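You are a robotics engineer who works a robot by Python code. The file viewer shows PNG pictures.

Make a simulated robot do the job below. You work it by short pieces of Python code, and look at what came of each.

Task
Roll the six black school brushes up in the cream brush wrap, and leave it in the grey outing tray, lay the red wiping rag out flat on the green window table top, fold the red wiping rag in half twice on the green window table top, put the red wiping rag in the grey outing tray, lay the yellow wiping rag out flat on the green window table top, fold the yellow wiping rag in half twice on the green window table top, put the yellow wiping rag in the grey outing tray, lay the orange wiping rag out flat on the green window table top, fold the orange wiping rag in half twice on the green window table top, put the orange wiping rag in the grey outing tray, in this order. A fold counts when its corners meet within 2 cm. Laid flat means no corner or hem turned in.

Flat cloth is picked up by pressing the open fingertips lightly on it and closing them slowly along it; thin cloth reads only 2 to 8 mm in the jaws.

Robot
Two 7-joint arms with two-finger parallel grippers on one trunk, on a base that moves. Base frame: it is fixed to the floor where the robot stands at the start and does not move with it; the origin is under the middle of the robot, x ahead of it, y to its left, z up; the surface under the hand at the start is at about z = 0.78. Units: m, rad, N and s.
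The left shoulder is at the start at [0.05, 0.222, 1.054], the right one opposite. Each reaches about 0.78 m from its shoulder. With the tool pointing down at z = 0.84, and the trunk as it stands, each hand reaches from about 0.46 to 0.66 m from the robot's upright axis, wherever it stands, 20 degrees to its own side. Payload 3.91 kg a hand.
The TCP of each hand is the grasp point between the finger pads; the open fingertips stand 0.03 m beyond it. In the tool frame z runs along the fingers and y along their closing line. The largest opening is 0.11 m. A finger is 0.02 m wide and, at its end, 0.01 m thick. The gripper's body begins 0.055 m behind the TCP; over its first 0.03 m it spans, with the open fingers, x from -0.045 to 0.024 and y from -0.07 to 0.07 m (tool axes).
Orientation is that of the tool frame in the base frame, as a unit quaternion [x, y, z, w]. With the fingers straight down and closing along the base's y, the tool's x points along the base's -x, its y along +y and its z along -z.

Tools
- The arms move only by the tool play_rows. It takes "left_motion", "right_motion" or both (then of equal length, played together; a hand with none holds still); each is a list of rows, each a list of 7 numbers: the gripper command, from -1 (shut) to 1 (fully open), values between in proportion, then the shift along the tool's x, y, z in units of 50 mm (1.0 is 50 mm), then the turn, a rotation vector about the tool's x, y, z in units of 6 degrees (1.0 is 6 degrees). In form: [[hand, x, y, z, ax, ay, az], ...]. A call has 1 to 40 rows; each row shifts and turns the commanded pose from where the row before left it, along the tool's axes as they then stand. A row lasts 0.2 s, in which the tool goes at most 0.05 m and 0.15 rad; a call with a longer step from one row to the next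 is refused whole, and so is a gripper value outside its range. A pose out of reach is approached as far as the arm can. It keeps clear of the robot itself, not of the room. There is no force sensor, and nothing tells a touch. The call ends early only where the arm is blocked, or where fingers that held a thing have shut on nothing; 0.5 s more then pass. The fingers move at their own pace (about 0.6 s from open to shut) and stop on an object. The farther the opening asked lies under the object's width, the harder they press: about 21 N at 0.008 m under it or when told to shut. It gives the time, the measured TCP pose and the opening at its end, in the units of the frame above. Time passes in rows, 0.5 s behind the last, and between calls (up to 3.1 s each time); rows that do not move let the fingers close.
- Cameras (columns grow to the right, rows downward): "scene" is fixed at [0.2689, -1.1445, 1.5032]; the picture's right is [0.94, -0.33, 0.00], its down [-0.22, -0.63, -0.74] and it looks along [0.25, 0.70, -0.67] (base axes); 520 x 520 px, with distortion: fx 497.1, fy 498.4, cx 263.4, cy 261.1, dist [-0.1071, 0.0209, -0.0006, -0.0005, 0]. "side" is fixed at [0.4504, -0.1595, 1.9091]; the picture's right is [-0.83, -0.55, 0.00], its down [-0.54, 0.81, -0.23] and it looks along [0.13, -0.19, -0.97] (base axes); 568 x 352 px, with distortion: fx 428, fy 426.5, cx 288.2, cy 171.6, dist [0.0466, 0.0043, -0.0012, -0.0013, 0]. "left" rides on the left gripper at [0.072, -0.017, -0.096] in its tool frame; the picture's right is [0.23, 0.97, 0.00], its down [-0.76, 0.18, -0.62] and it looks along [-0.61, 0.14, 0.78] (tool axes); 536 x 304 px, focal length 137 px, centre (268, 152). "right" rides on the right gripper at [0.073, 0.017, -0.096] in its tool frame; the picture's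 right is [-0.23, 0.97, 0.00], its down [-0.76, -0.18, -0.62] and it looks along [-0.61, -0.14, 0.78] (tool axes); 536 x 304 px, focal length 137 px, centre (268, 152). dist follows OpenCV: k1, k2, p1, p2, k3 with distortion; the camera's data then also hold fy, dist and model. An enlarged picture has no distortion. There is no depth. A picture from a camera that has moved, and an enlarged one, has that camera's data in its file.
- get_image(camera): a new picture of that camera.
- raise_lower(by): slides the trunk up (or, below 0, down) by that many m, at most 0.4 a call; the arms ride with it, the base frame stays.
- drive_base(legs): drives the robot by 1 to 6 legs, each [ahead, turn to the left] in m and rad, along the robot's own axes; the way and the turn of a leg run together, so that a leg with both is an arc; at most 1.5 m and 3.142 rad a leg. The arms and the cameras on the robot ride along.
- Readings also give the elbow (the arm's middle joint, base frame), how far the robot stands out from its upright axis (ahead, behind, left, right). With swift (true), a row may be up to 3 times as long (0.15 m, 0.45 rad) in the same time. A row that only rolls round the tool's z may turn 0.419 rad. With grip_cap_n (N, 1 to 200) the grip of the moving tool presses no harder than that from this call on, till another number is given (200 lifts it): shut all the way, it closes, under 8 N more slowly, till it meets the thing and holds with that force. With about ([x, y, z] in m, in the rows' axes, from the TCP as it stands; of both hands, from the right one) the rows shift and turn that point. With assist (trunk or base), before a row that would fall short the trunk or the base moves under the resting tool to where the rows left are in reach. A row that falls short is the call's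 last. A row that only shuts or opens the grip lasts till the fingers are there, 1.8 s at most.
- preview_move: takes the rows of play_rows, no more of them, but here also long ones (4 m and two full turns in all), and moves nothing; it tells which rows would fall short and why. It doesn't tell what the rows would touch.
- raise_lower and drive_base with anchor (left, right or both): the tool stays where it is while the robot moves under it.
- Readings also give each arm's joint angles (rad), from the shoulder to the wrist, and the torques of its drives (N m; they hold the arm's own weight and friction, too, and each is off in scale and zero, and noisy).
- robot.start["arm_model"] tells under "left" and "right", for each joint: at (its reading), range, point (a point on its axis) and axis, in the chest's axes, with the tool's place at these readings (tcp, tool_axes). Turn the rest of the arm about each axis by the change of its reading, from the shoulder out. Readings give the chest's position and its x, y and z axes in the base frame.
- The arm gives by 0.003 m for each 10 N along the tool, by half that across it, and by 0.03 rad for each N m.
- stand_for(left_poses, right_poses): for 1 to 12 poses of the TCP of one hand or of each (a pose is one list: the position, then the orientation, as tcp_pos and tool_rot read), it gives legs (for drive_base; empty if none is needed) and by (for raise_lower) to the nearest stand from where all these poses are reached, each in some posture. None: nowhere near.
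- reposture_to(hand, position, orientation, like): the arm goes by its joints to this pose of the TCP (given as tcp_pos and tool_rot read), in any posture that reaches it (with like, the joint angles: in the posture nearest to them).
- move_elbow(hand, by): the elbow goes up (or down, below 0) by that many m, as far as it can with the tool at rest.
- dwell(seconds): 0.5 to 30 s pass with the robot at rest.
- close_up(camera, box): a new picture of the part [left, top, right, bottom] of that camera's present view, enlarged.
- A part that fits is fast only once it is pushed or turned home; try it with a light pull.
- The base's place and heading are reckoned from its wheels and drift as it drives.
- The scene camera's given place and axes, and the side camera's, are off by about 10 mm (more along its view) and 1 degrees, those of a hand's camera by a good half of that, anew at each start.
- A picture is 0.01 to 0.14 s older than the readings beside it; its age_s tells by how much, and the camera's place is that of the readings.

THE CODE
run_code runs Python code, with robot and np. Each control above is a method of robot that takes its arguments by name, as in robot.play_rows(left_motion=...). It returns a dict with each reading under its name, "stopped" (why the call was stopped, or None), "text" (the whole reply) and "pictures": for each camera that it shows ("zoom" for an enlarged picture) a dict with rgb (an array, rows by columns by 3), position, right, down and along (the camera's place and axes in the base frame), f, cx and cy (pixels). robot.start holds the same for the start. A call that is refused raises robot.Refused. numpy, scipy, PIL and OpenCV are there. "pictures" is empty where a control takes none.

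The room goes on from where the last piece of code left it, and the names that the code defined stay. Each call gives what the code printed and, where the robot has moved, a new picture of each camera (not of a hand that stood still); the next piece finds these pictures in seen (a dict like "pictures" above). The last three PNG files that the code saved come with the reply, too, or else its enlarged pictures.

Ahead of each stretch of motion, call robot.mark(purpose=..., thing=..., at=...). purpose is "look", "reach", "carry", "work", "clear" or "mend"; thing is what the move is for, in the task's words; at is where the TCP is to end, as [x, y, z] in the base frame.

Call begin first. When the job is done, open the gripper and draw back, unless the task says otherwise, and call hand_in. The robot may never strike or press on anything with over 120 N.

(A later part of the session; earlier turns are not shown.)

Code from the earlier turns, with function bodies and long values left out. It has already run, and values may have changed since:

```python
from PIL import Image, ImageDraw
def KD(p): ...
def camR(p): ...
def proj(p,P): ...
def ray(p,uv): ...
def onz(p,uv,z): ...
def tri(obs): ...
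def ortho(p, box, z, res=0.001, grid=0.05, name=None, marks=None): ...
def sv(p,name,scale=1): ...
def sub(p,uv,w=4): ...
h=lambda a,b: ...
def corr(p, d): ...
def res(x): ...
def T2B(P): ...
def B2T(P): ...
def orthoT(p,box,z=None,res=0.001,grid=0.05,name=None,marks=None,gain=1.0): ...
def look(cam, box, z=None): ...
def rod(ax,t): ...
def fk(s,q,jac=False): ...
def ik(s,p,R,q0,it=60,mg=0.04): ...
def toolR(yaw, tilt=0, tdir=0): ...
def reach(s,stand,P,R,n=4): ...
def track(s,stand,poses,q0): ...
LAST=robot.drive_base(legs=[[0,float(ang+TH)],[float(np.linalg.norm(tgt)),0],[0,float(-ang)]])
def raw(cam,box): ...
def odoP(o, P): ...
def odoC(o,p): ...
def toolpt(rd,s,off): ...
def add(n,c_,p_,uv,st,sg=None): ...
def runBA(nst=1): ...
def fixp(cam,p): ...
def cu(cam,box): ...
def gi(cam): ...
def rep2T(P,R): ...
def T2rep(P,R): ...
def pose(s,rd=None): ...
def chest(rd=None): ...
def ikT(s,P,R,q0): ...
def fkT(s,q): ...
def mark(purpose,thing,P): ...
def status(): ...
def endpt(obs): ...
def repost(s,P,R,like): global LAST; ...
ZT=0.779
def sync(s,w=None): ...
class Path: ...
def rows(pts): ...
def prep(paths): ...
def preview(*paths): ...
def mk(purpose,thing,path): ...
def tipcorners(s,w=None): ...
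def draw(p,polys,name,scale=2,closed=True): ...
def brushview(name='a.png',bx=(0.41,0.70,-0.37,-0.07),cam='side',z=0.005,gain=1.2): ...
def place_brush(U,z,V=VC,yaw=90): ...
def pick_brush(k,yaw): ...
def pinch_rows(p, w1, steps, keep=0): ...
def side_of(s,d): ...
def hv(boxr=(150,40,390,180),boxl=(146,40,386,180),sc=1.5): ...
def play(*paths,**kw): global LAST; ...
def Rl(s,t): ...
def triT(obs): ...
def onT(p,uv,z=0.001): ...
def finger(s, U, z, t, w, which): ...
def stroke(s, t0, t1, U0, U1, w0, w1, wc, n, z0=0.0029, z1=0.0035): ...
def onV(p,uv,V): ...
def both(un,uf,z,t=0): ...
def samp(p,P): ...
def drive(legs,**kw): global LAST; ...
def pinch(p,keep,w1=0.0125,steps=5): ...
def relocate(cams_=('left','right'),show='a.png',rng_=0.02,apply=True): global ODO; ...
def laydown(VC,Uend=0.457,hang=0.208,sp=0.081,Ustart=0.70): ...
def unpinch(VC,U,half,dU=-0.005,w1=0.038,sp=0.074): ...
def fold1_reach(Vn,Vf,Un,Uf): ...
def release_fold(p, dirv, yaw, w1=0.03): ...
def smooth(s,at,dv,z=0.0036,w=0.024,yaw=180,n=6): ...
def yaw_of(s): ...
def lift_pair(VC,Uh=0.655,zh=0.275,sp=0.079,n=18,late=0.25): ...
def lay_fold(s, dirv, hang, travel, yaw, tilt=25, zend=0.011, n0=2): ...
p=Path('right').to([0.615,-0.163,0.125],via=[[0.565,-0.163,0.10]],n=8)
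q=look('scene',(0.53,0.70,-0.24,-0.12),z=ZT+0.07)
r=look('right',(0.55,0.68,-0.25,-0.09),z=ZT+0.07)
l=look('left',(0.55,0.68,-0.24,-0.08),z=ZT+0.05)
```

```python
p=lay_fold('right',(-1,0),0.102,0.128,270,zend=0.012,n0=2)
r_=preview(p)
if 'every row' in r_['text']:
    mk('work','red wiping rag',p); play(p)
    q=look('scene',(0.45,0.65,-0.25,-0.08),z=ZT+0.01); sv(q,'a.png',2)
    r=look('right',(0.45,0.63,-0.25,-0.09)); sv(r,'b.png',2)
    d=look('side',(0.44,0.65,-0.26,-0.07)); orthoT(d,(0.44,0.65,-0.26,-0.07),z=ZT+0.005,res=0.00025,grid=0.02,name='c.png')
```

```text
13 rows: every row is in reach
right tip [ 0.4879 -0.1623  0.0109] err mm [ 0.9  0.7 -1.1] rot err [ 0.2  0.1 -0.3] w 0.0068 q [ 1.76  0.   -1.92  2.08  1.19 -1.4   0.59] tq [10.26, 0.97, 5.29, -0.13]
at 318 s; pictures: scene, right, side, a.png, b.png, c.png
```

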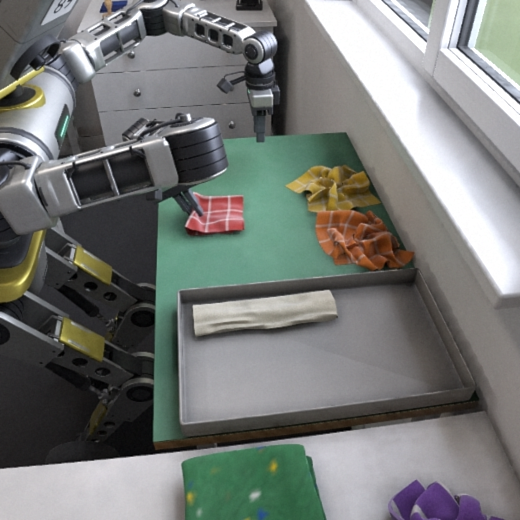

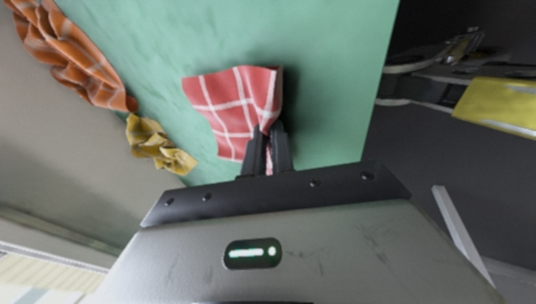

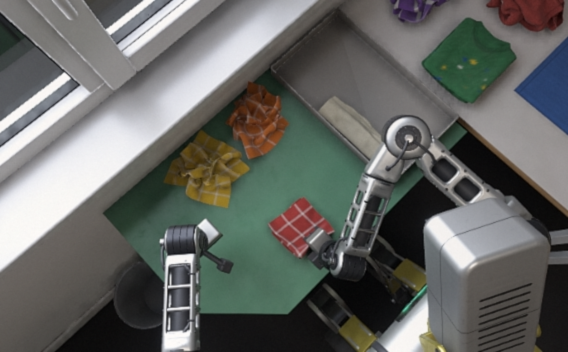

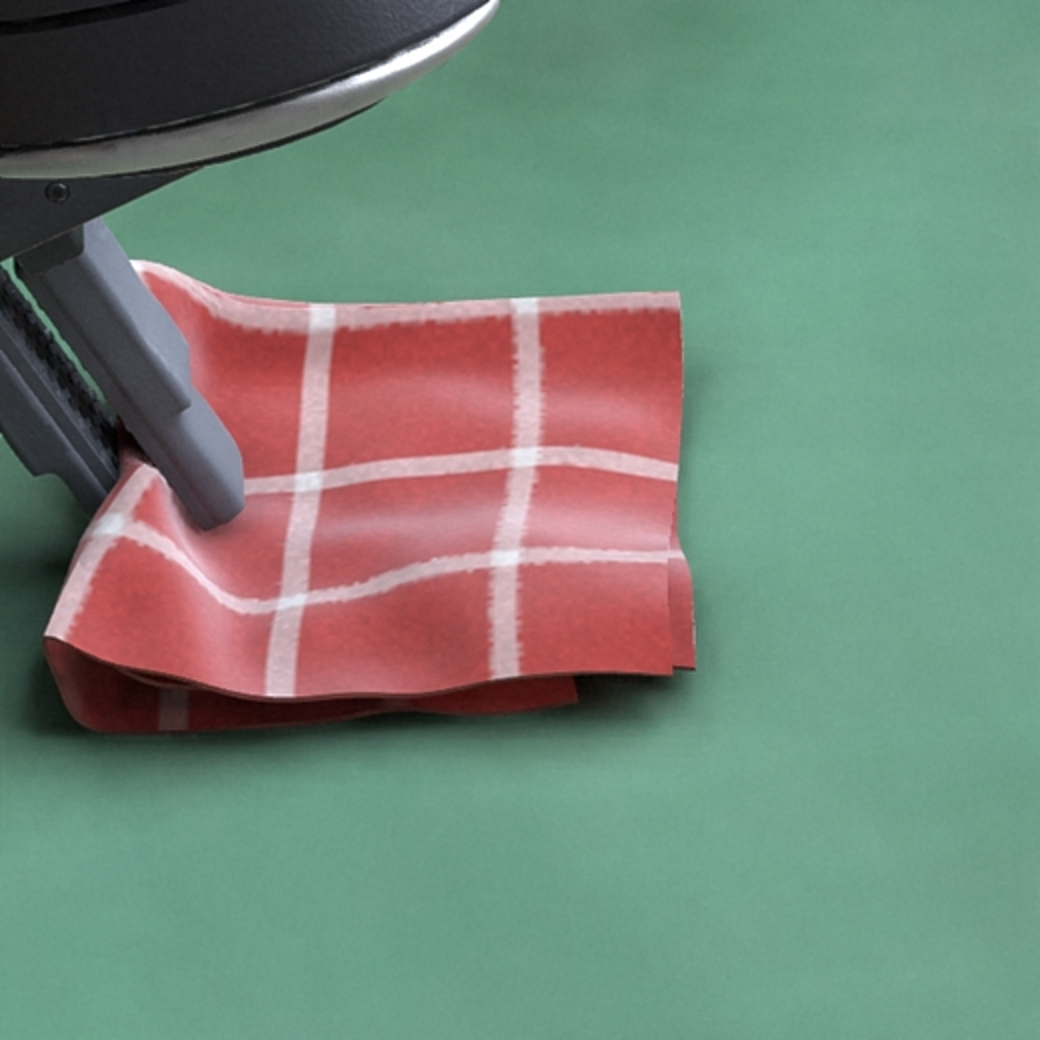

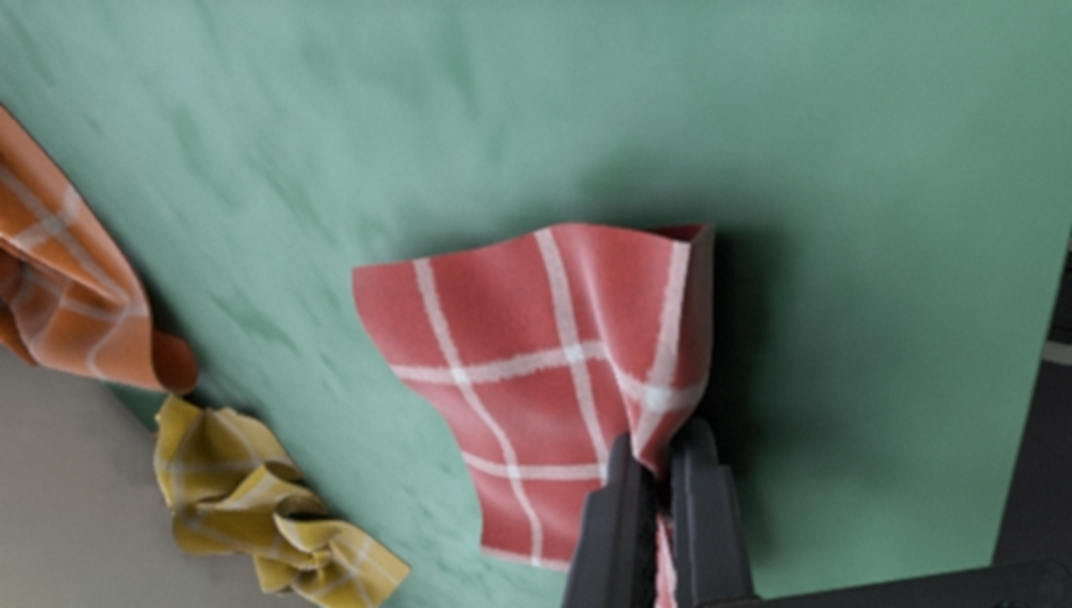

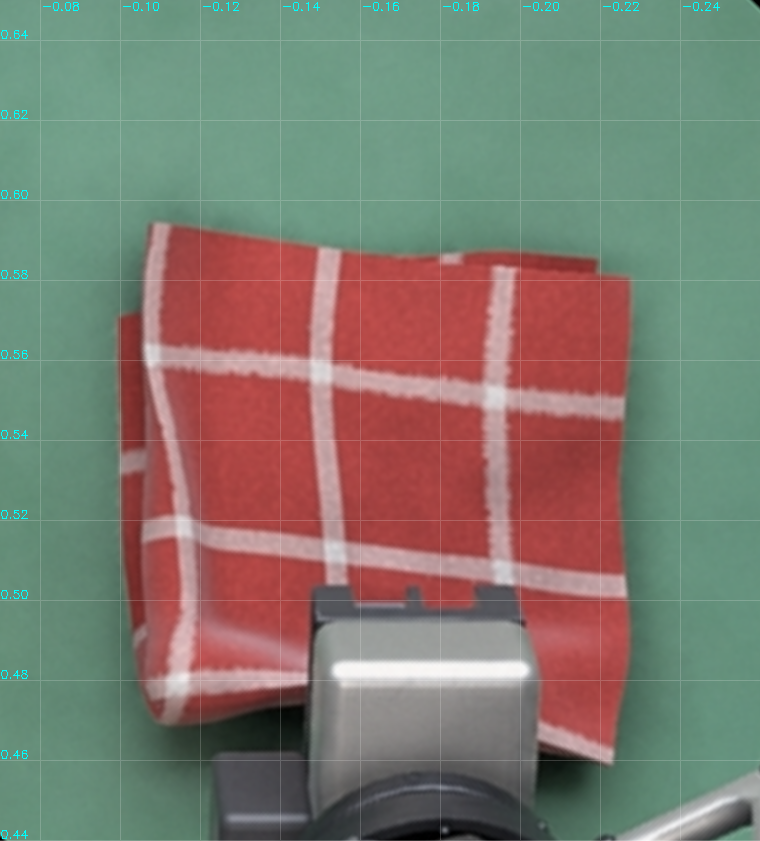

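```python
print('Tn',onT(q,h(578,702),0.001),'Tf',onT(q,h(672,675),0.009),'Bf',onT(q,h(695,668),0.007))
V_=-0.165
p=Path('right').to([0.67,V_,0.125],toolR(270,35,0),via=[[0.50,V_,0.075],[0.60,V_,0.135]],n=10)
p.to([0.566,V_,0.028],toolR(270,60,0),via=[[0.665,V_,0.098],[0.60,V_,0.06]],n=13)
r_=preview(p)
print(LAST['text'][:1500])
```

```text
Tn [ 0.5623 -0.2204  0.001 ] Tf [ 0.5809 -0.2238  0.009 ] Bf [ 0.5858 -0.2199  0.007 ]
23 rows: every row is in reach
time_s: 317.5
left_tcp_pos: [0.6393, -0.1015, 0.89]
left_tool_rot: [0.104, 0.995, -0.001, 0.0]
left_grip_width: 0.0397
left_joint angles: [1.874, 0.764, -1.92, 1.527, 1.796, -1.447, 0.705]
left_joint torques: [12.14, -1.14, 5.4, -0.96, -0.18, 0.07, -0.14]
left_elbow: [0.449, 0.113, 1.111]
right_tcp_pos: [0.4253, -0.2635, 0.8171]
right_tool_rot: [-0.612, 0.761, -0.167, 0.137]
right_grip_width: 0.0068
right_joint angles: [1.765, 0.005, -1.918, 2.077, 1.189, -1.396, 0.59]
right_joint torques: [10.26, 0.97, 5.29, -0.13, -0.4, -0.37, 0.15]
right_elbow: [0.397, -0.509, 1.1]
right joints allow a turn about the tool's z of: [2.793, -3.665]
trunk travel left (down, up): [-0.291, 0.191]
robot x, y, heading: [0.1009, -0.2376, -0.202]
stands out: [0.55, 0.29, 0.48, 0.29]
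chest position: [0.1015, -0.239, 1.0497]
chest axes: [[0.9796, -0.201, -0.0001], [0.201, 0.9796, 0.0001], [0.0, -0.0001, 1.0]]
at 318 s; pictures: scene, side
```

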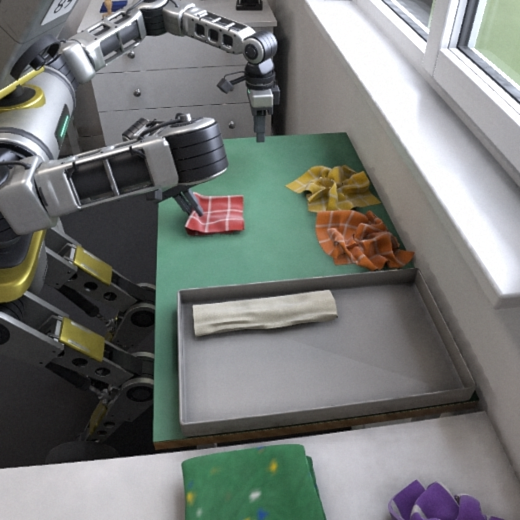

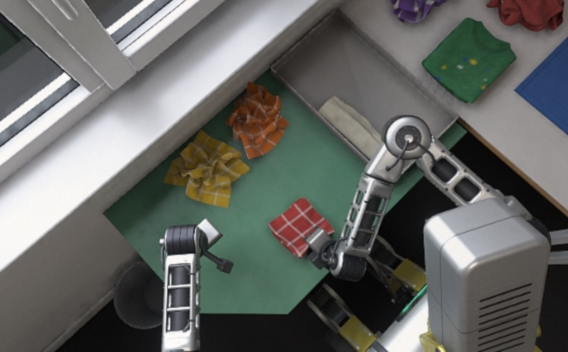

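```python
p=Path('right').to([0.66,V_,0.125],toolR(270,35,0),via=[[0.50,V_,0.085],[0.59,V_,0.14]],n=11)
p.to([0.553,V_,0.03],toolR(270,60,0),via=[[0.655,V_,0.098],[0.595,V_,0.06]],n=14)
r_=preview(p)
if 'every row' in r_['text']:
    mk('mend','red wiping rag',p); play(p)
    q=look('scene',(0.50,0.70,-0.25,-0.08),z=ZT+0.01); sv(q,'a.png',2)
    r=look('right',(0.50,0.68,-0.25,-0.09)); sv(r,'b.png',2)
    d=look('side',(0.49,0.70,-0.26,-0.07)); orthoT(d,(0.49,0.70,-0.26,-0.07),z=ZT+0.005,res=0.00025,grid=0.02,name='c.png')
```

```text
25 rows: every row is in reach
right tip [ 0.5538 -0.1653  0.0298] err mm [ 0.8 -0.3 -0.2] rot err [-0.  -0.2 -0. ] w 0.0037 q [ 1.74 -0.17 -2.16  2.07  0.65 -1.73  0.87] tq [10.59, 1.4, 4.76, 0.26]
at 324 s; pictures: scene, right, side, a.png, b.png, c.png
```

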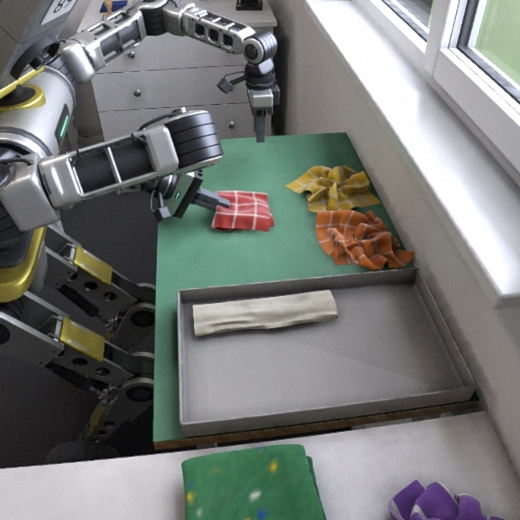

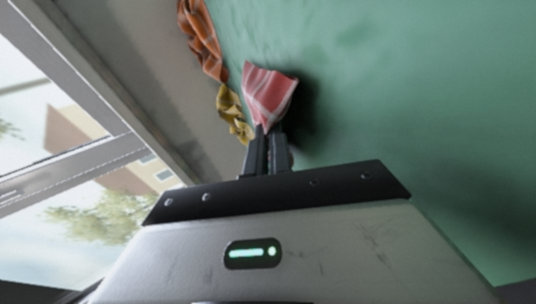

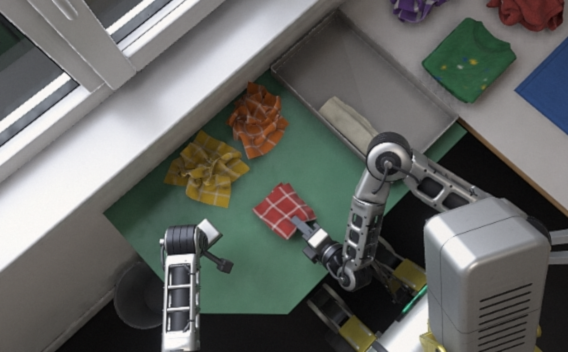

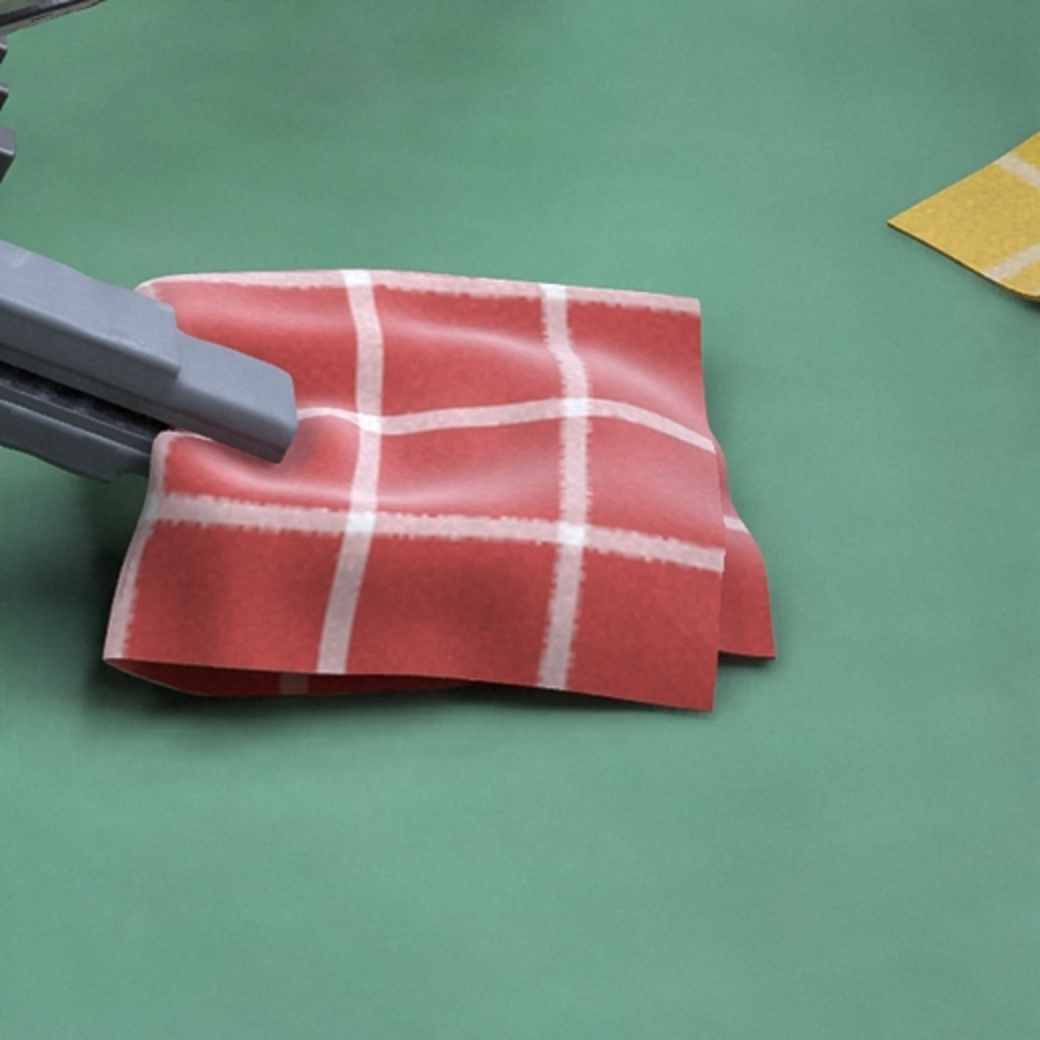

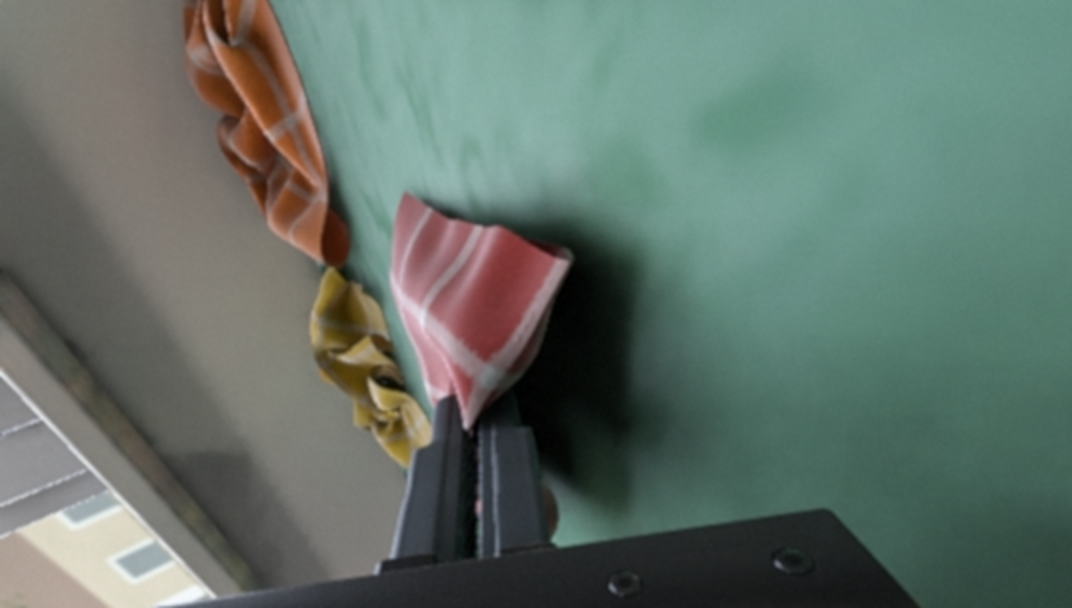

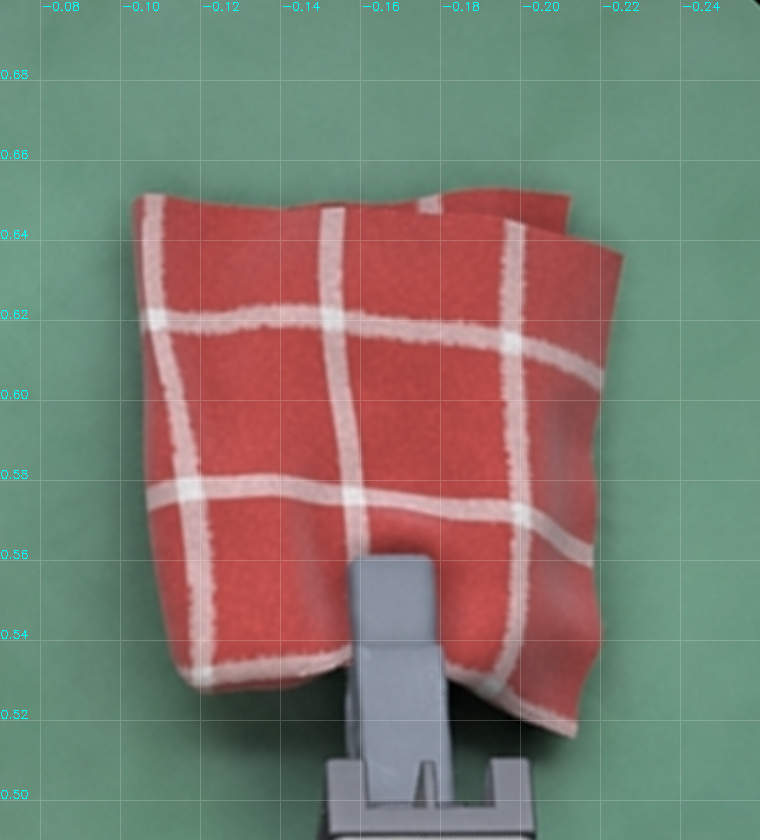

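```python
p=Path('right'); T0=np.array([0.554,V_,0.032])
for t,w in ((53,0.012),(46,0.022),(39,0.032),(32,0.042)):
    R2=toolR(270,t,0); y=R2[:,1]*np.sign(R2[:,1]@np.array([-1,0,0])); p.add(T0+y*w/2,R2,w)
p.wait(1); P=p.end[0]
p.to([0.60,-0.205,0.06],toolR(270),0.035,via=[P+[-0.015,0,0.055]],n=8)
r_=preview(p)
if 'every row' in r_['text']:
    mk('clear','red wiping rag',p); play(p)
    q=look('scene',(0.50,0.68,-0.25,-0.12),z=ZT+0.005); 
    Image.fromarray(np.clip((np.asarray(q['rgb'])/255.)**0.6*255,0,255).astype(np.uint8)).resize((1040,1040),Image.BICUBIC).save('a.png')
    r=look('right',(0.50,0.68,-0.25,-0.09)); sv(r,'b.png',2)
    l=look('left',(0.50,0.68,-0.25,-0.09)); sv(l,'c.png',2)
```

```text
13 rows: every row is in reach
right tip [ 0.6011 -0.2053  0.059 ] err mm [ 1.1 -0.3 -1. ] rot err [-0.2 -0.  -0. ] w 0.0357 q [ 1.69  0.23 -1.7   1.51  1.7  -1.48 -0.3 ] tq [14.12, 0.16, 6.34, -0.19]
at 327 s; pictures: scene, right, side, a.png, b.png, c.png
```

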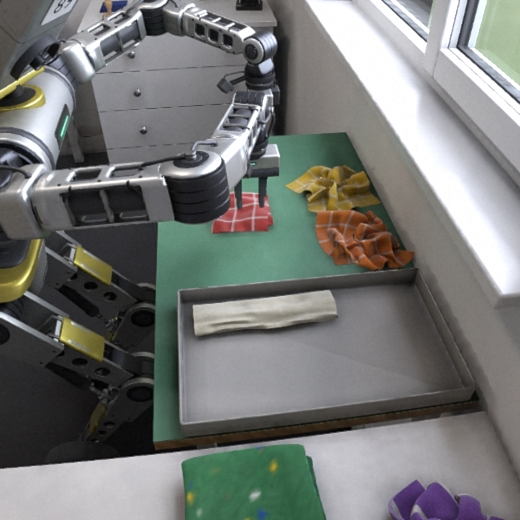

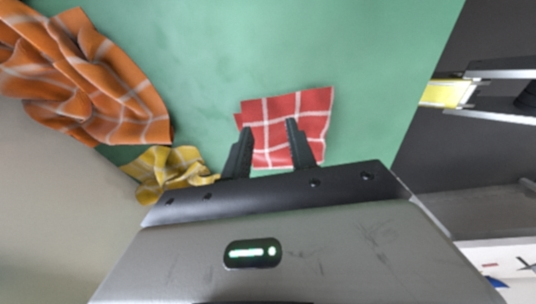

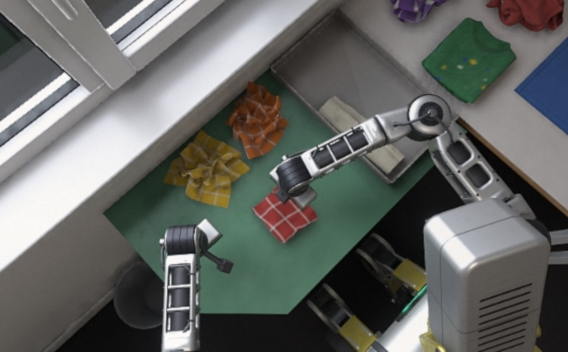

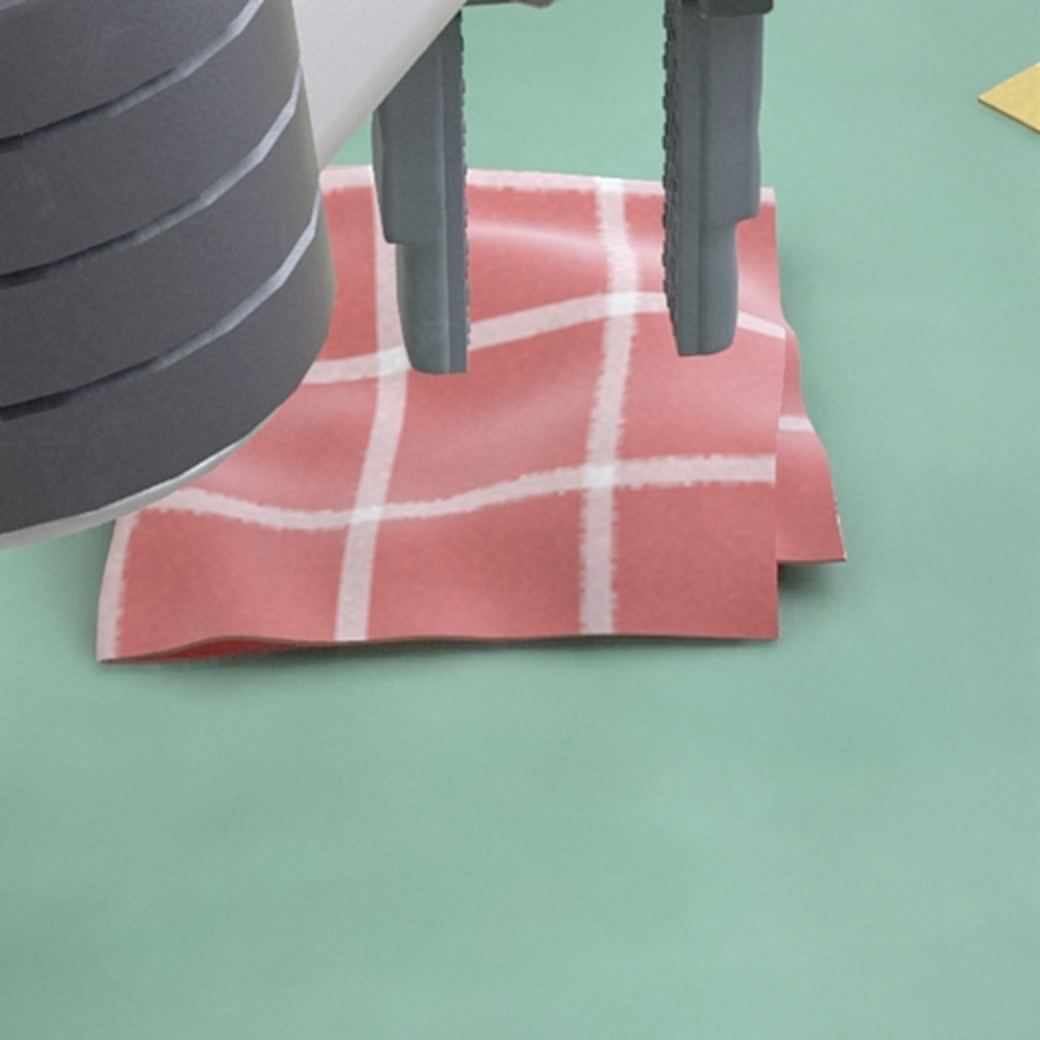

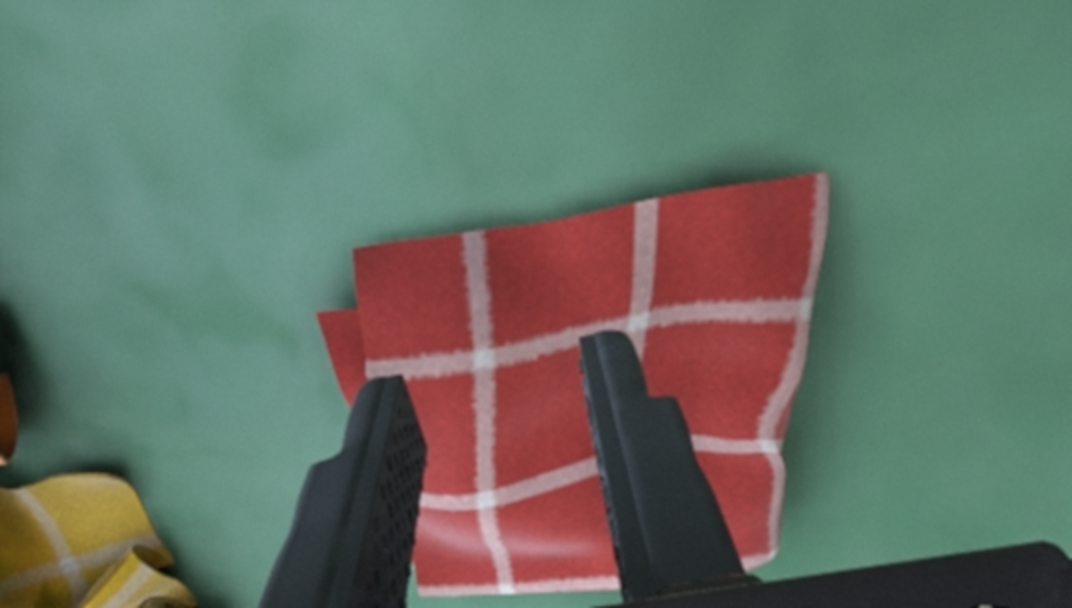

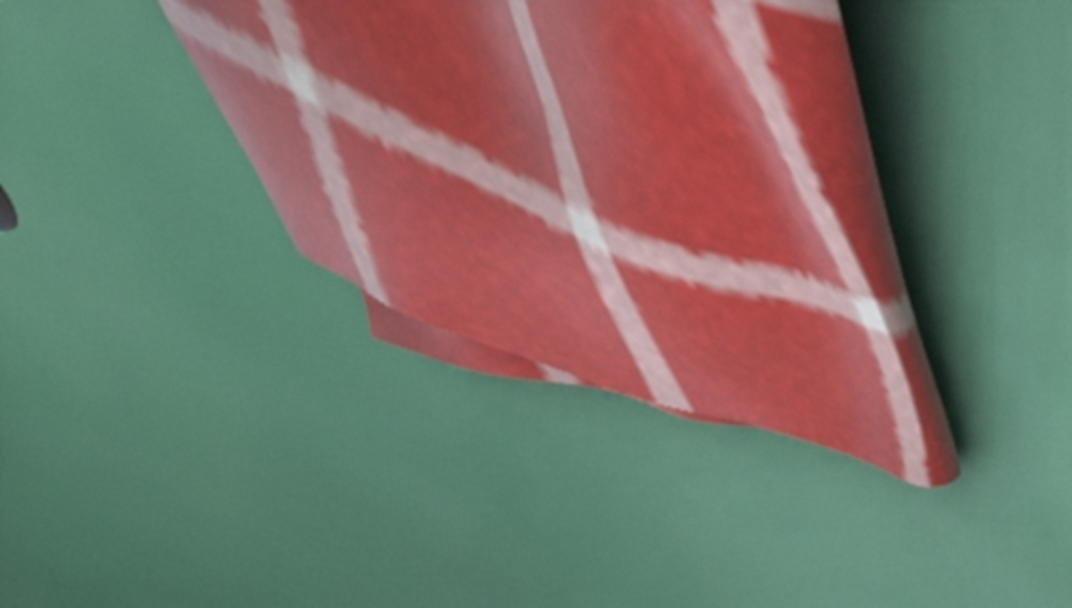

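```python
print('Tf',triT([(q,h(778,639)),(r,h(353,249))]),'Bf',triT([(q,h(846,561)),(r,h(316,312)),(l,h(372,337))]))
print('Ro',triT([(q,h(97,661)),(r,h(826,173))]),'Ff',triT([(q,h(774,190)),(l,h(945,485))]))
def gam(p,name,g=0.5,sc=2):
    im=Image.fromarray(np.clip((np.asarray(p['rgb'])/255.)**g*255,0,255).astype(np.uint8)); im.resize((im.width*sc,im.height*sc),Image.BICUBIC).save(name)
q1=look('scene',(0.61,0.665,-0.235,-0.19),z=ZT+0.003); gam(q1,'a.png')
q2=look('scene',(0.51,0.58,-0.235,-0.19),z=ZT+0.003); gam(q2,'b.png')
```

```text
Tf (array([ 0.6369, -0.2263,  0.0017]), array([0.0003, 0.0003])) Bf (array([ 0.6505, -0.2147,  0.0094]), array([0.0002, 0.0004, 0.0003]))
Ro (array([ 0.5139, -0.2173,  0.0011]), array([0.0004, 0.0004])) Ff (array([ 0.6517, -0.1049,  0.0124]), array([0.0006, 0.0006]))
at 327 s; pictures: a.png, b.png
```

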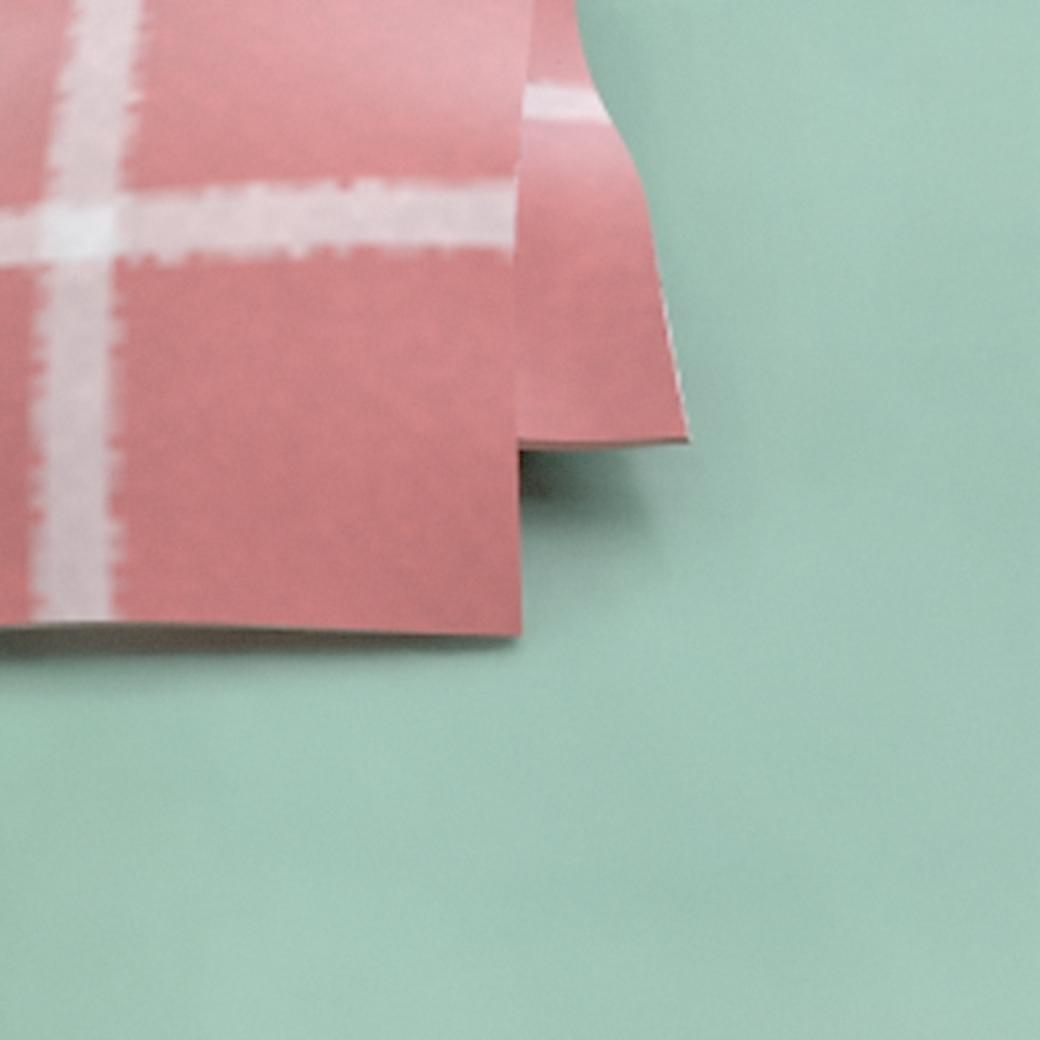

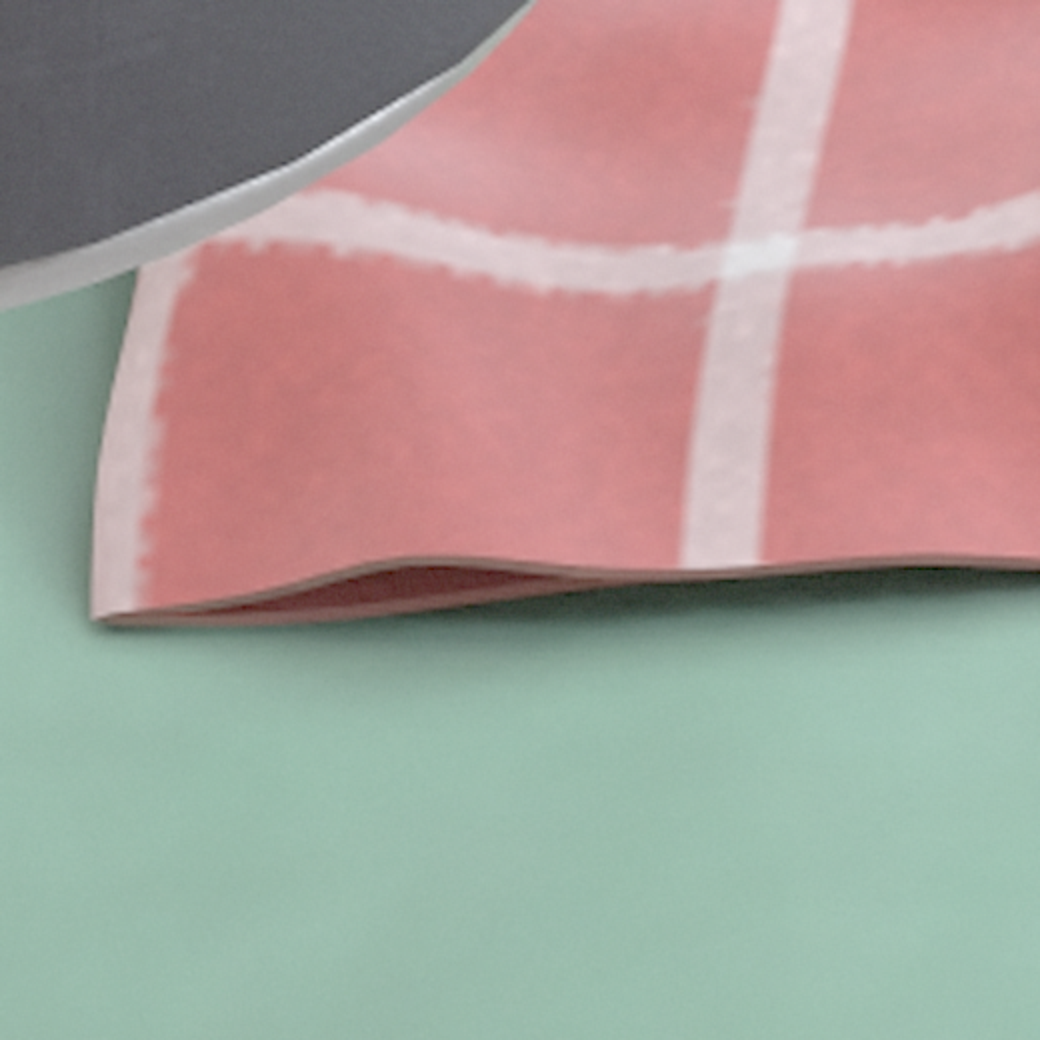

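```python
Q=np.array([0.611,-0.2205,0.0])
p=Path('right').to(Q+[0,0,0.012],toolR(268),0.04,n=4).to(Q,n=3).wait(1)
pinch(p,0)
p.to([0.612,-0.215,0.06],n=5)
mk('mend','red wiping rag',p); play(p)
q=look('scene',(0.50,0.70,-0.25,-0.10),z=ZT+0.02); sv(q,'a.png',2)
sv(gi('right'),'b.png',2)
```

```text
right tip [ 0.6127 -0.2149  0.0597] err mm [ 0.7  0.1 -0.3] rot err [-0.1 -0.2 -0.5] w 0.005 q [ 1.7   0.24 -1.72  1.48  1.7  -1.47 -0.3 ] tq [14.38, 0.3, 6.46, -0.46]
at 336 s; pictures: scene, right, side, a.png, b.png
```

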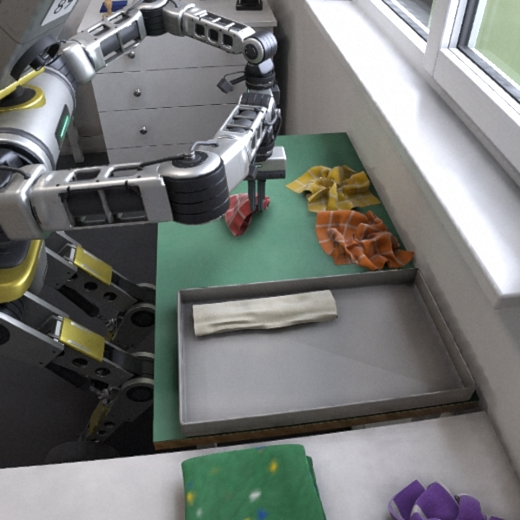

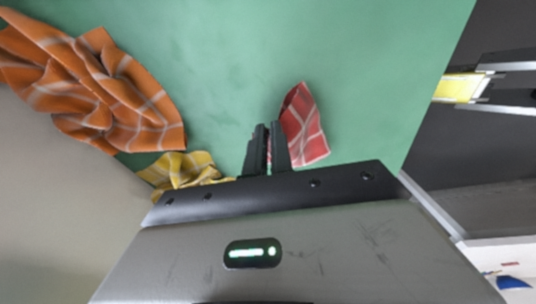

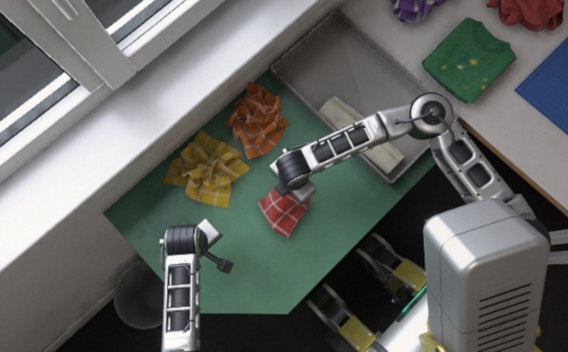

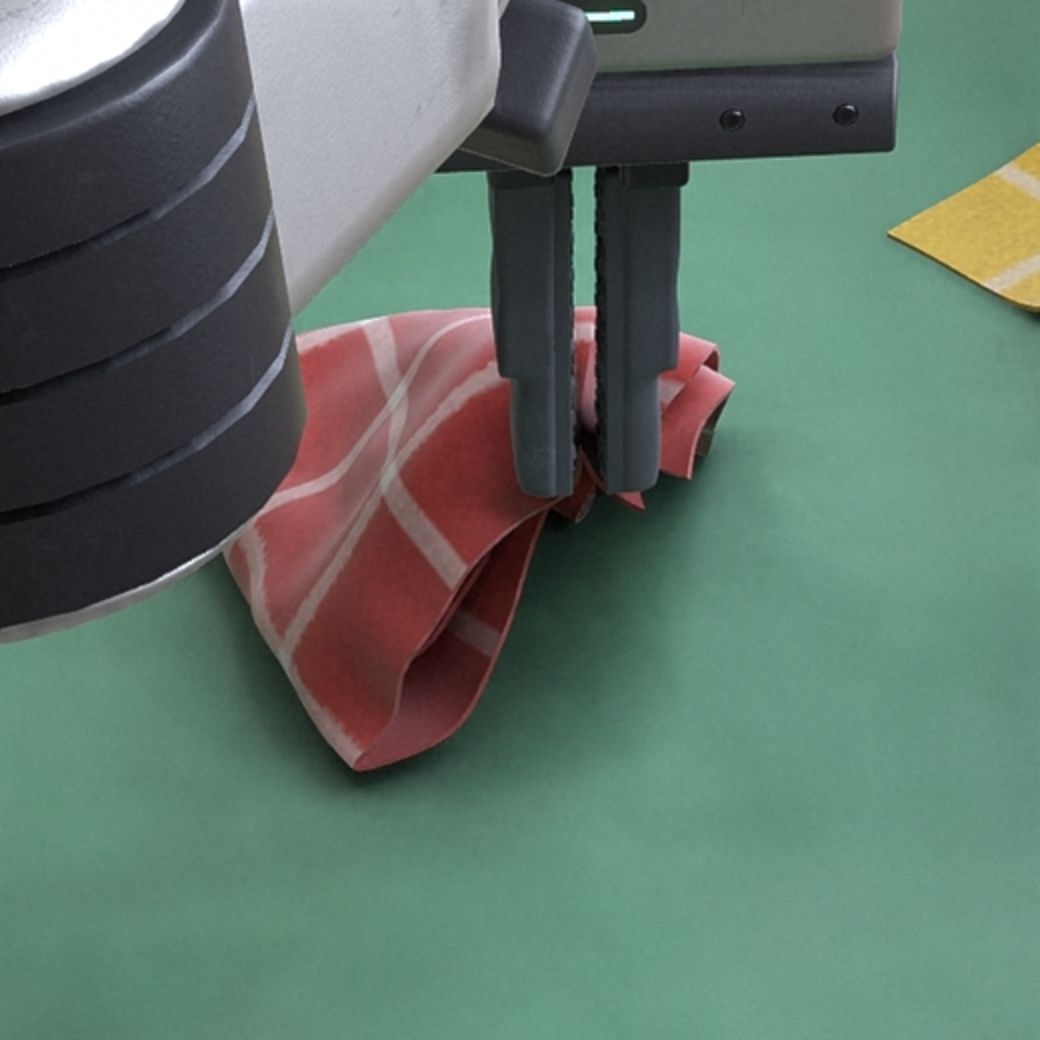

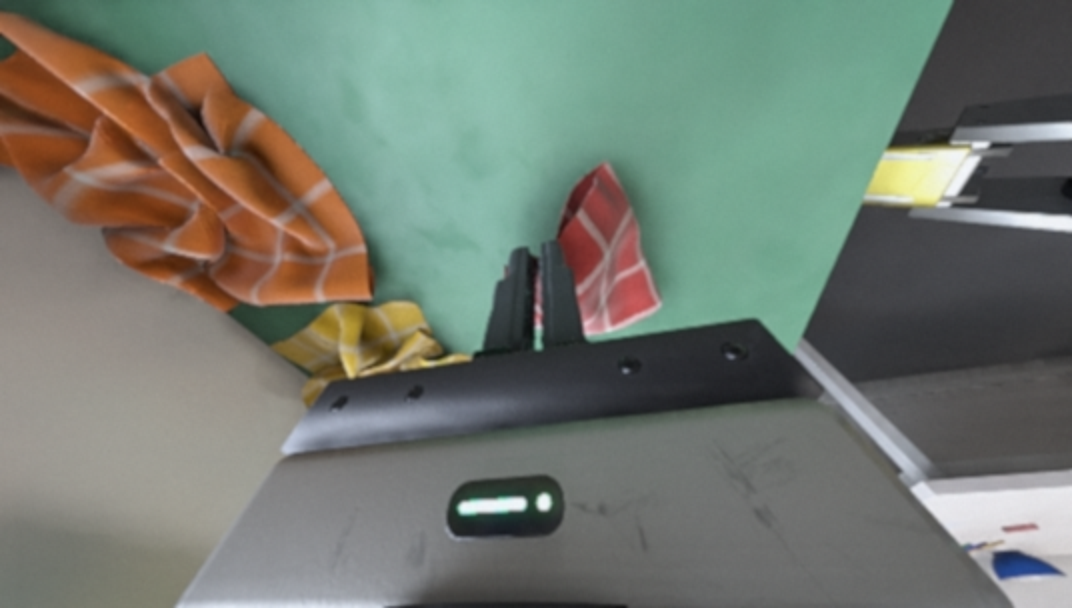

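```python
q1=look('scene',(0.585,0.665,-0.235,-0.19),z=ZT+0.055); gam(q1,'a.png',0.6)
l=look('left',(0.53,0.68,-0.25,-0.10),z=ZT+0.02); sv(l,'b.png',2)
d=look('side',(0.49,0.70,-0.26,-0.07)); orthoT(d,(0.49,0.70,-0.26,-0.07),z=ZT+0.005,res=0.00025,grid=0.02,name='c.png')
```

```text
at 336 s; pictures: a.png, b.png, c.png
```

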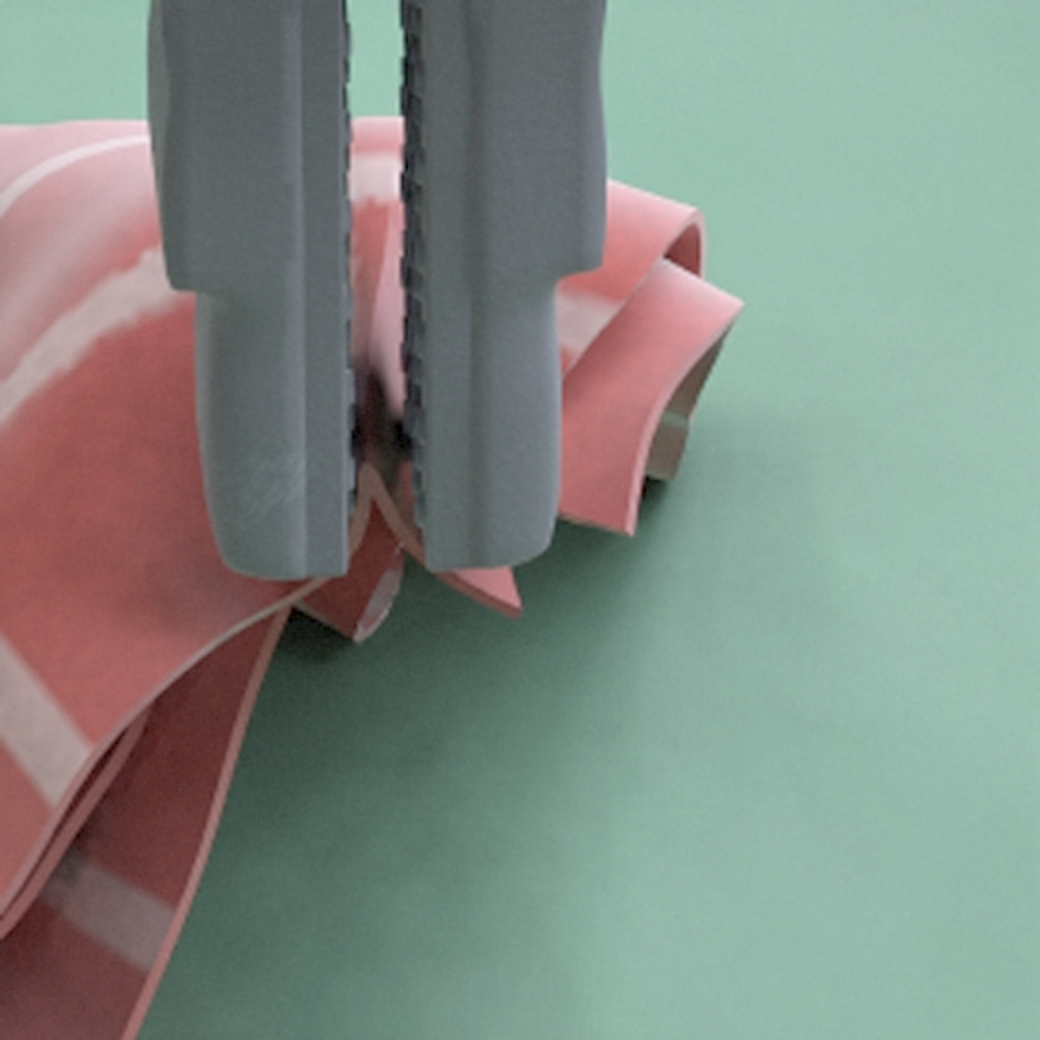

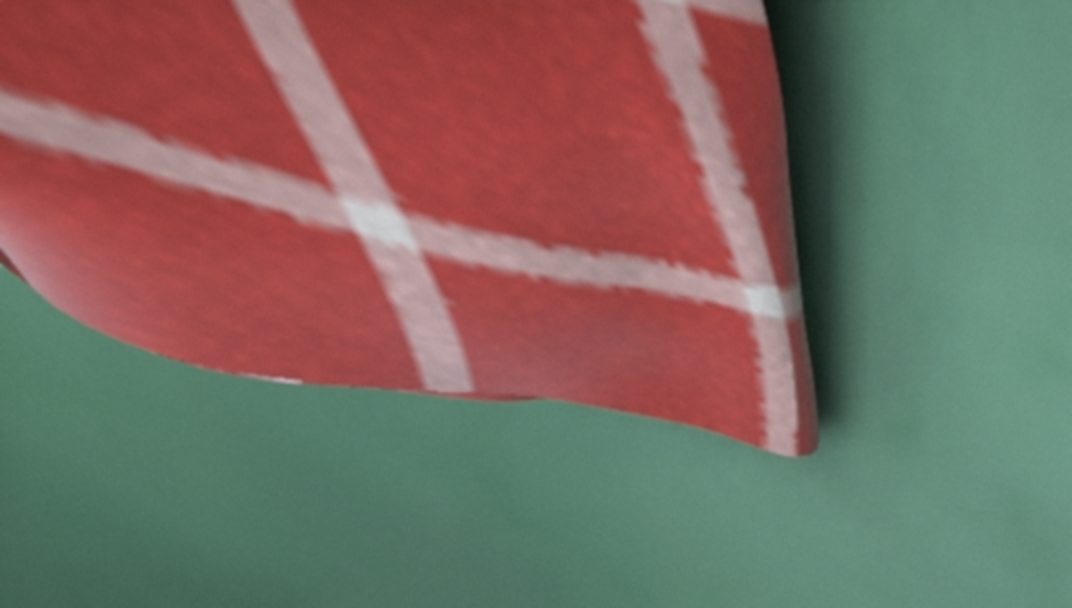

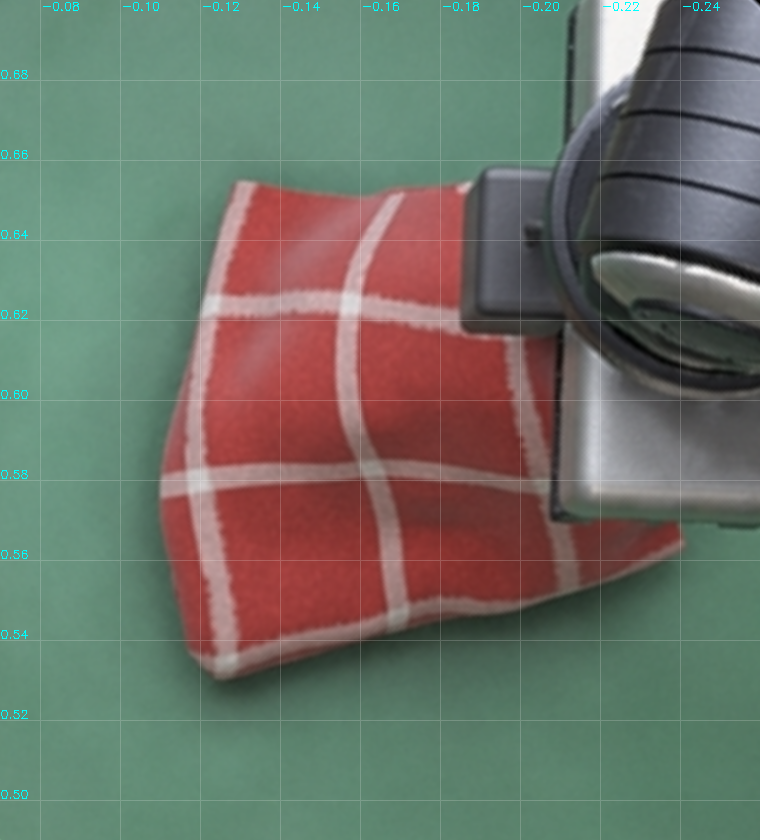

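```python
p=Path('right').to([0.60,-0.12,0.29],toolR(215),via=[[0.61,-0.20,0.20]],n=12)
r_=preview(p)
if 'every row' in r_['text']:
    mk('mend','red wiping rag',p); play(p)
    q=look('scene',(0.48,0.72,-0.22,-0.02),z=ZT+0.17); sv(q,'a.png',2)
```

```text
12 rows: every row is in reach
right tip [ 0.6012 -0.1195  0.2896] err mm [ 1.2  0.5 -0.4] rot err [-0.1  0.2 -0.2] w 0.005 q [ 2.1  -0.2  -1.54  0.78  2.   -1.88  0.46] tq [12.65, 3.41, 3.69, -1.7]
at 339 s; pictures: scene, right, side, a.png
```

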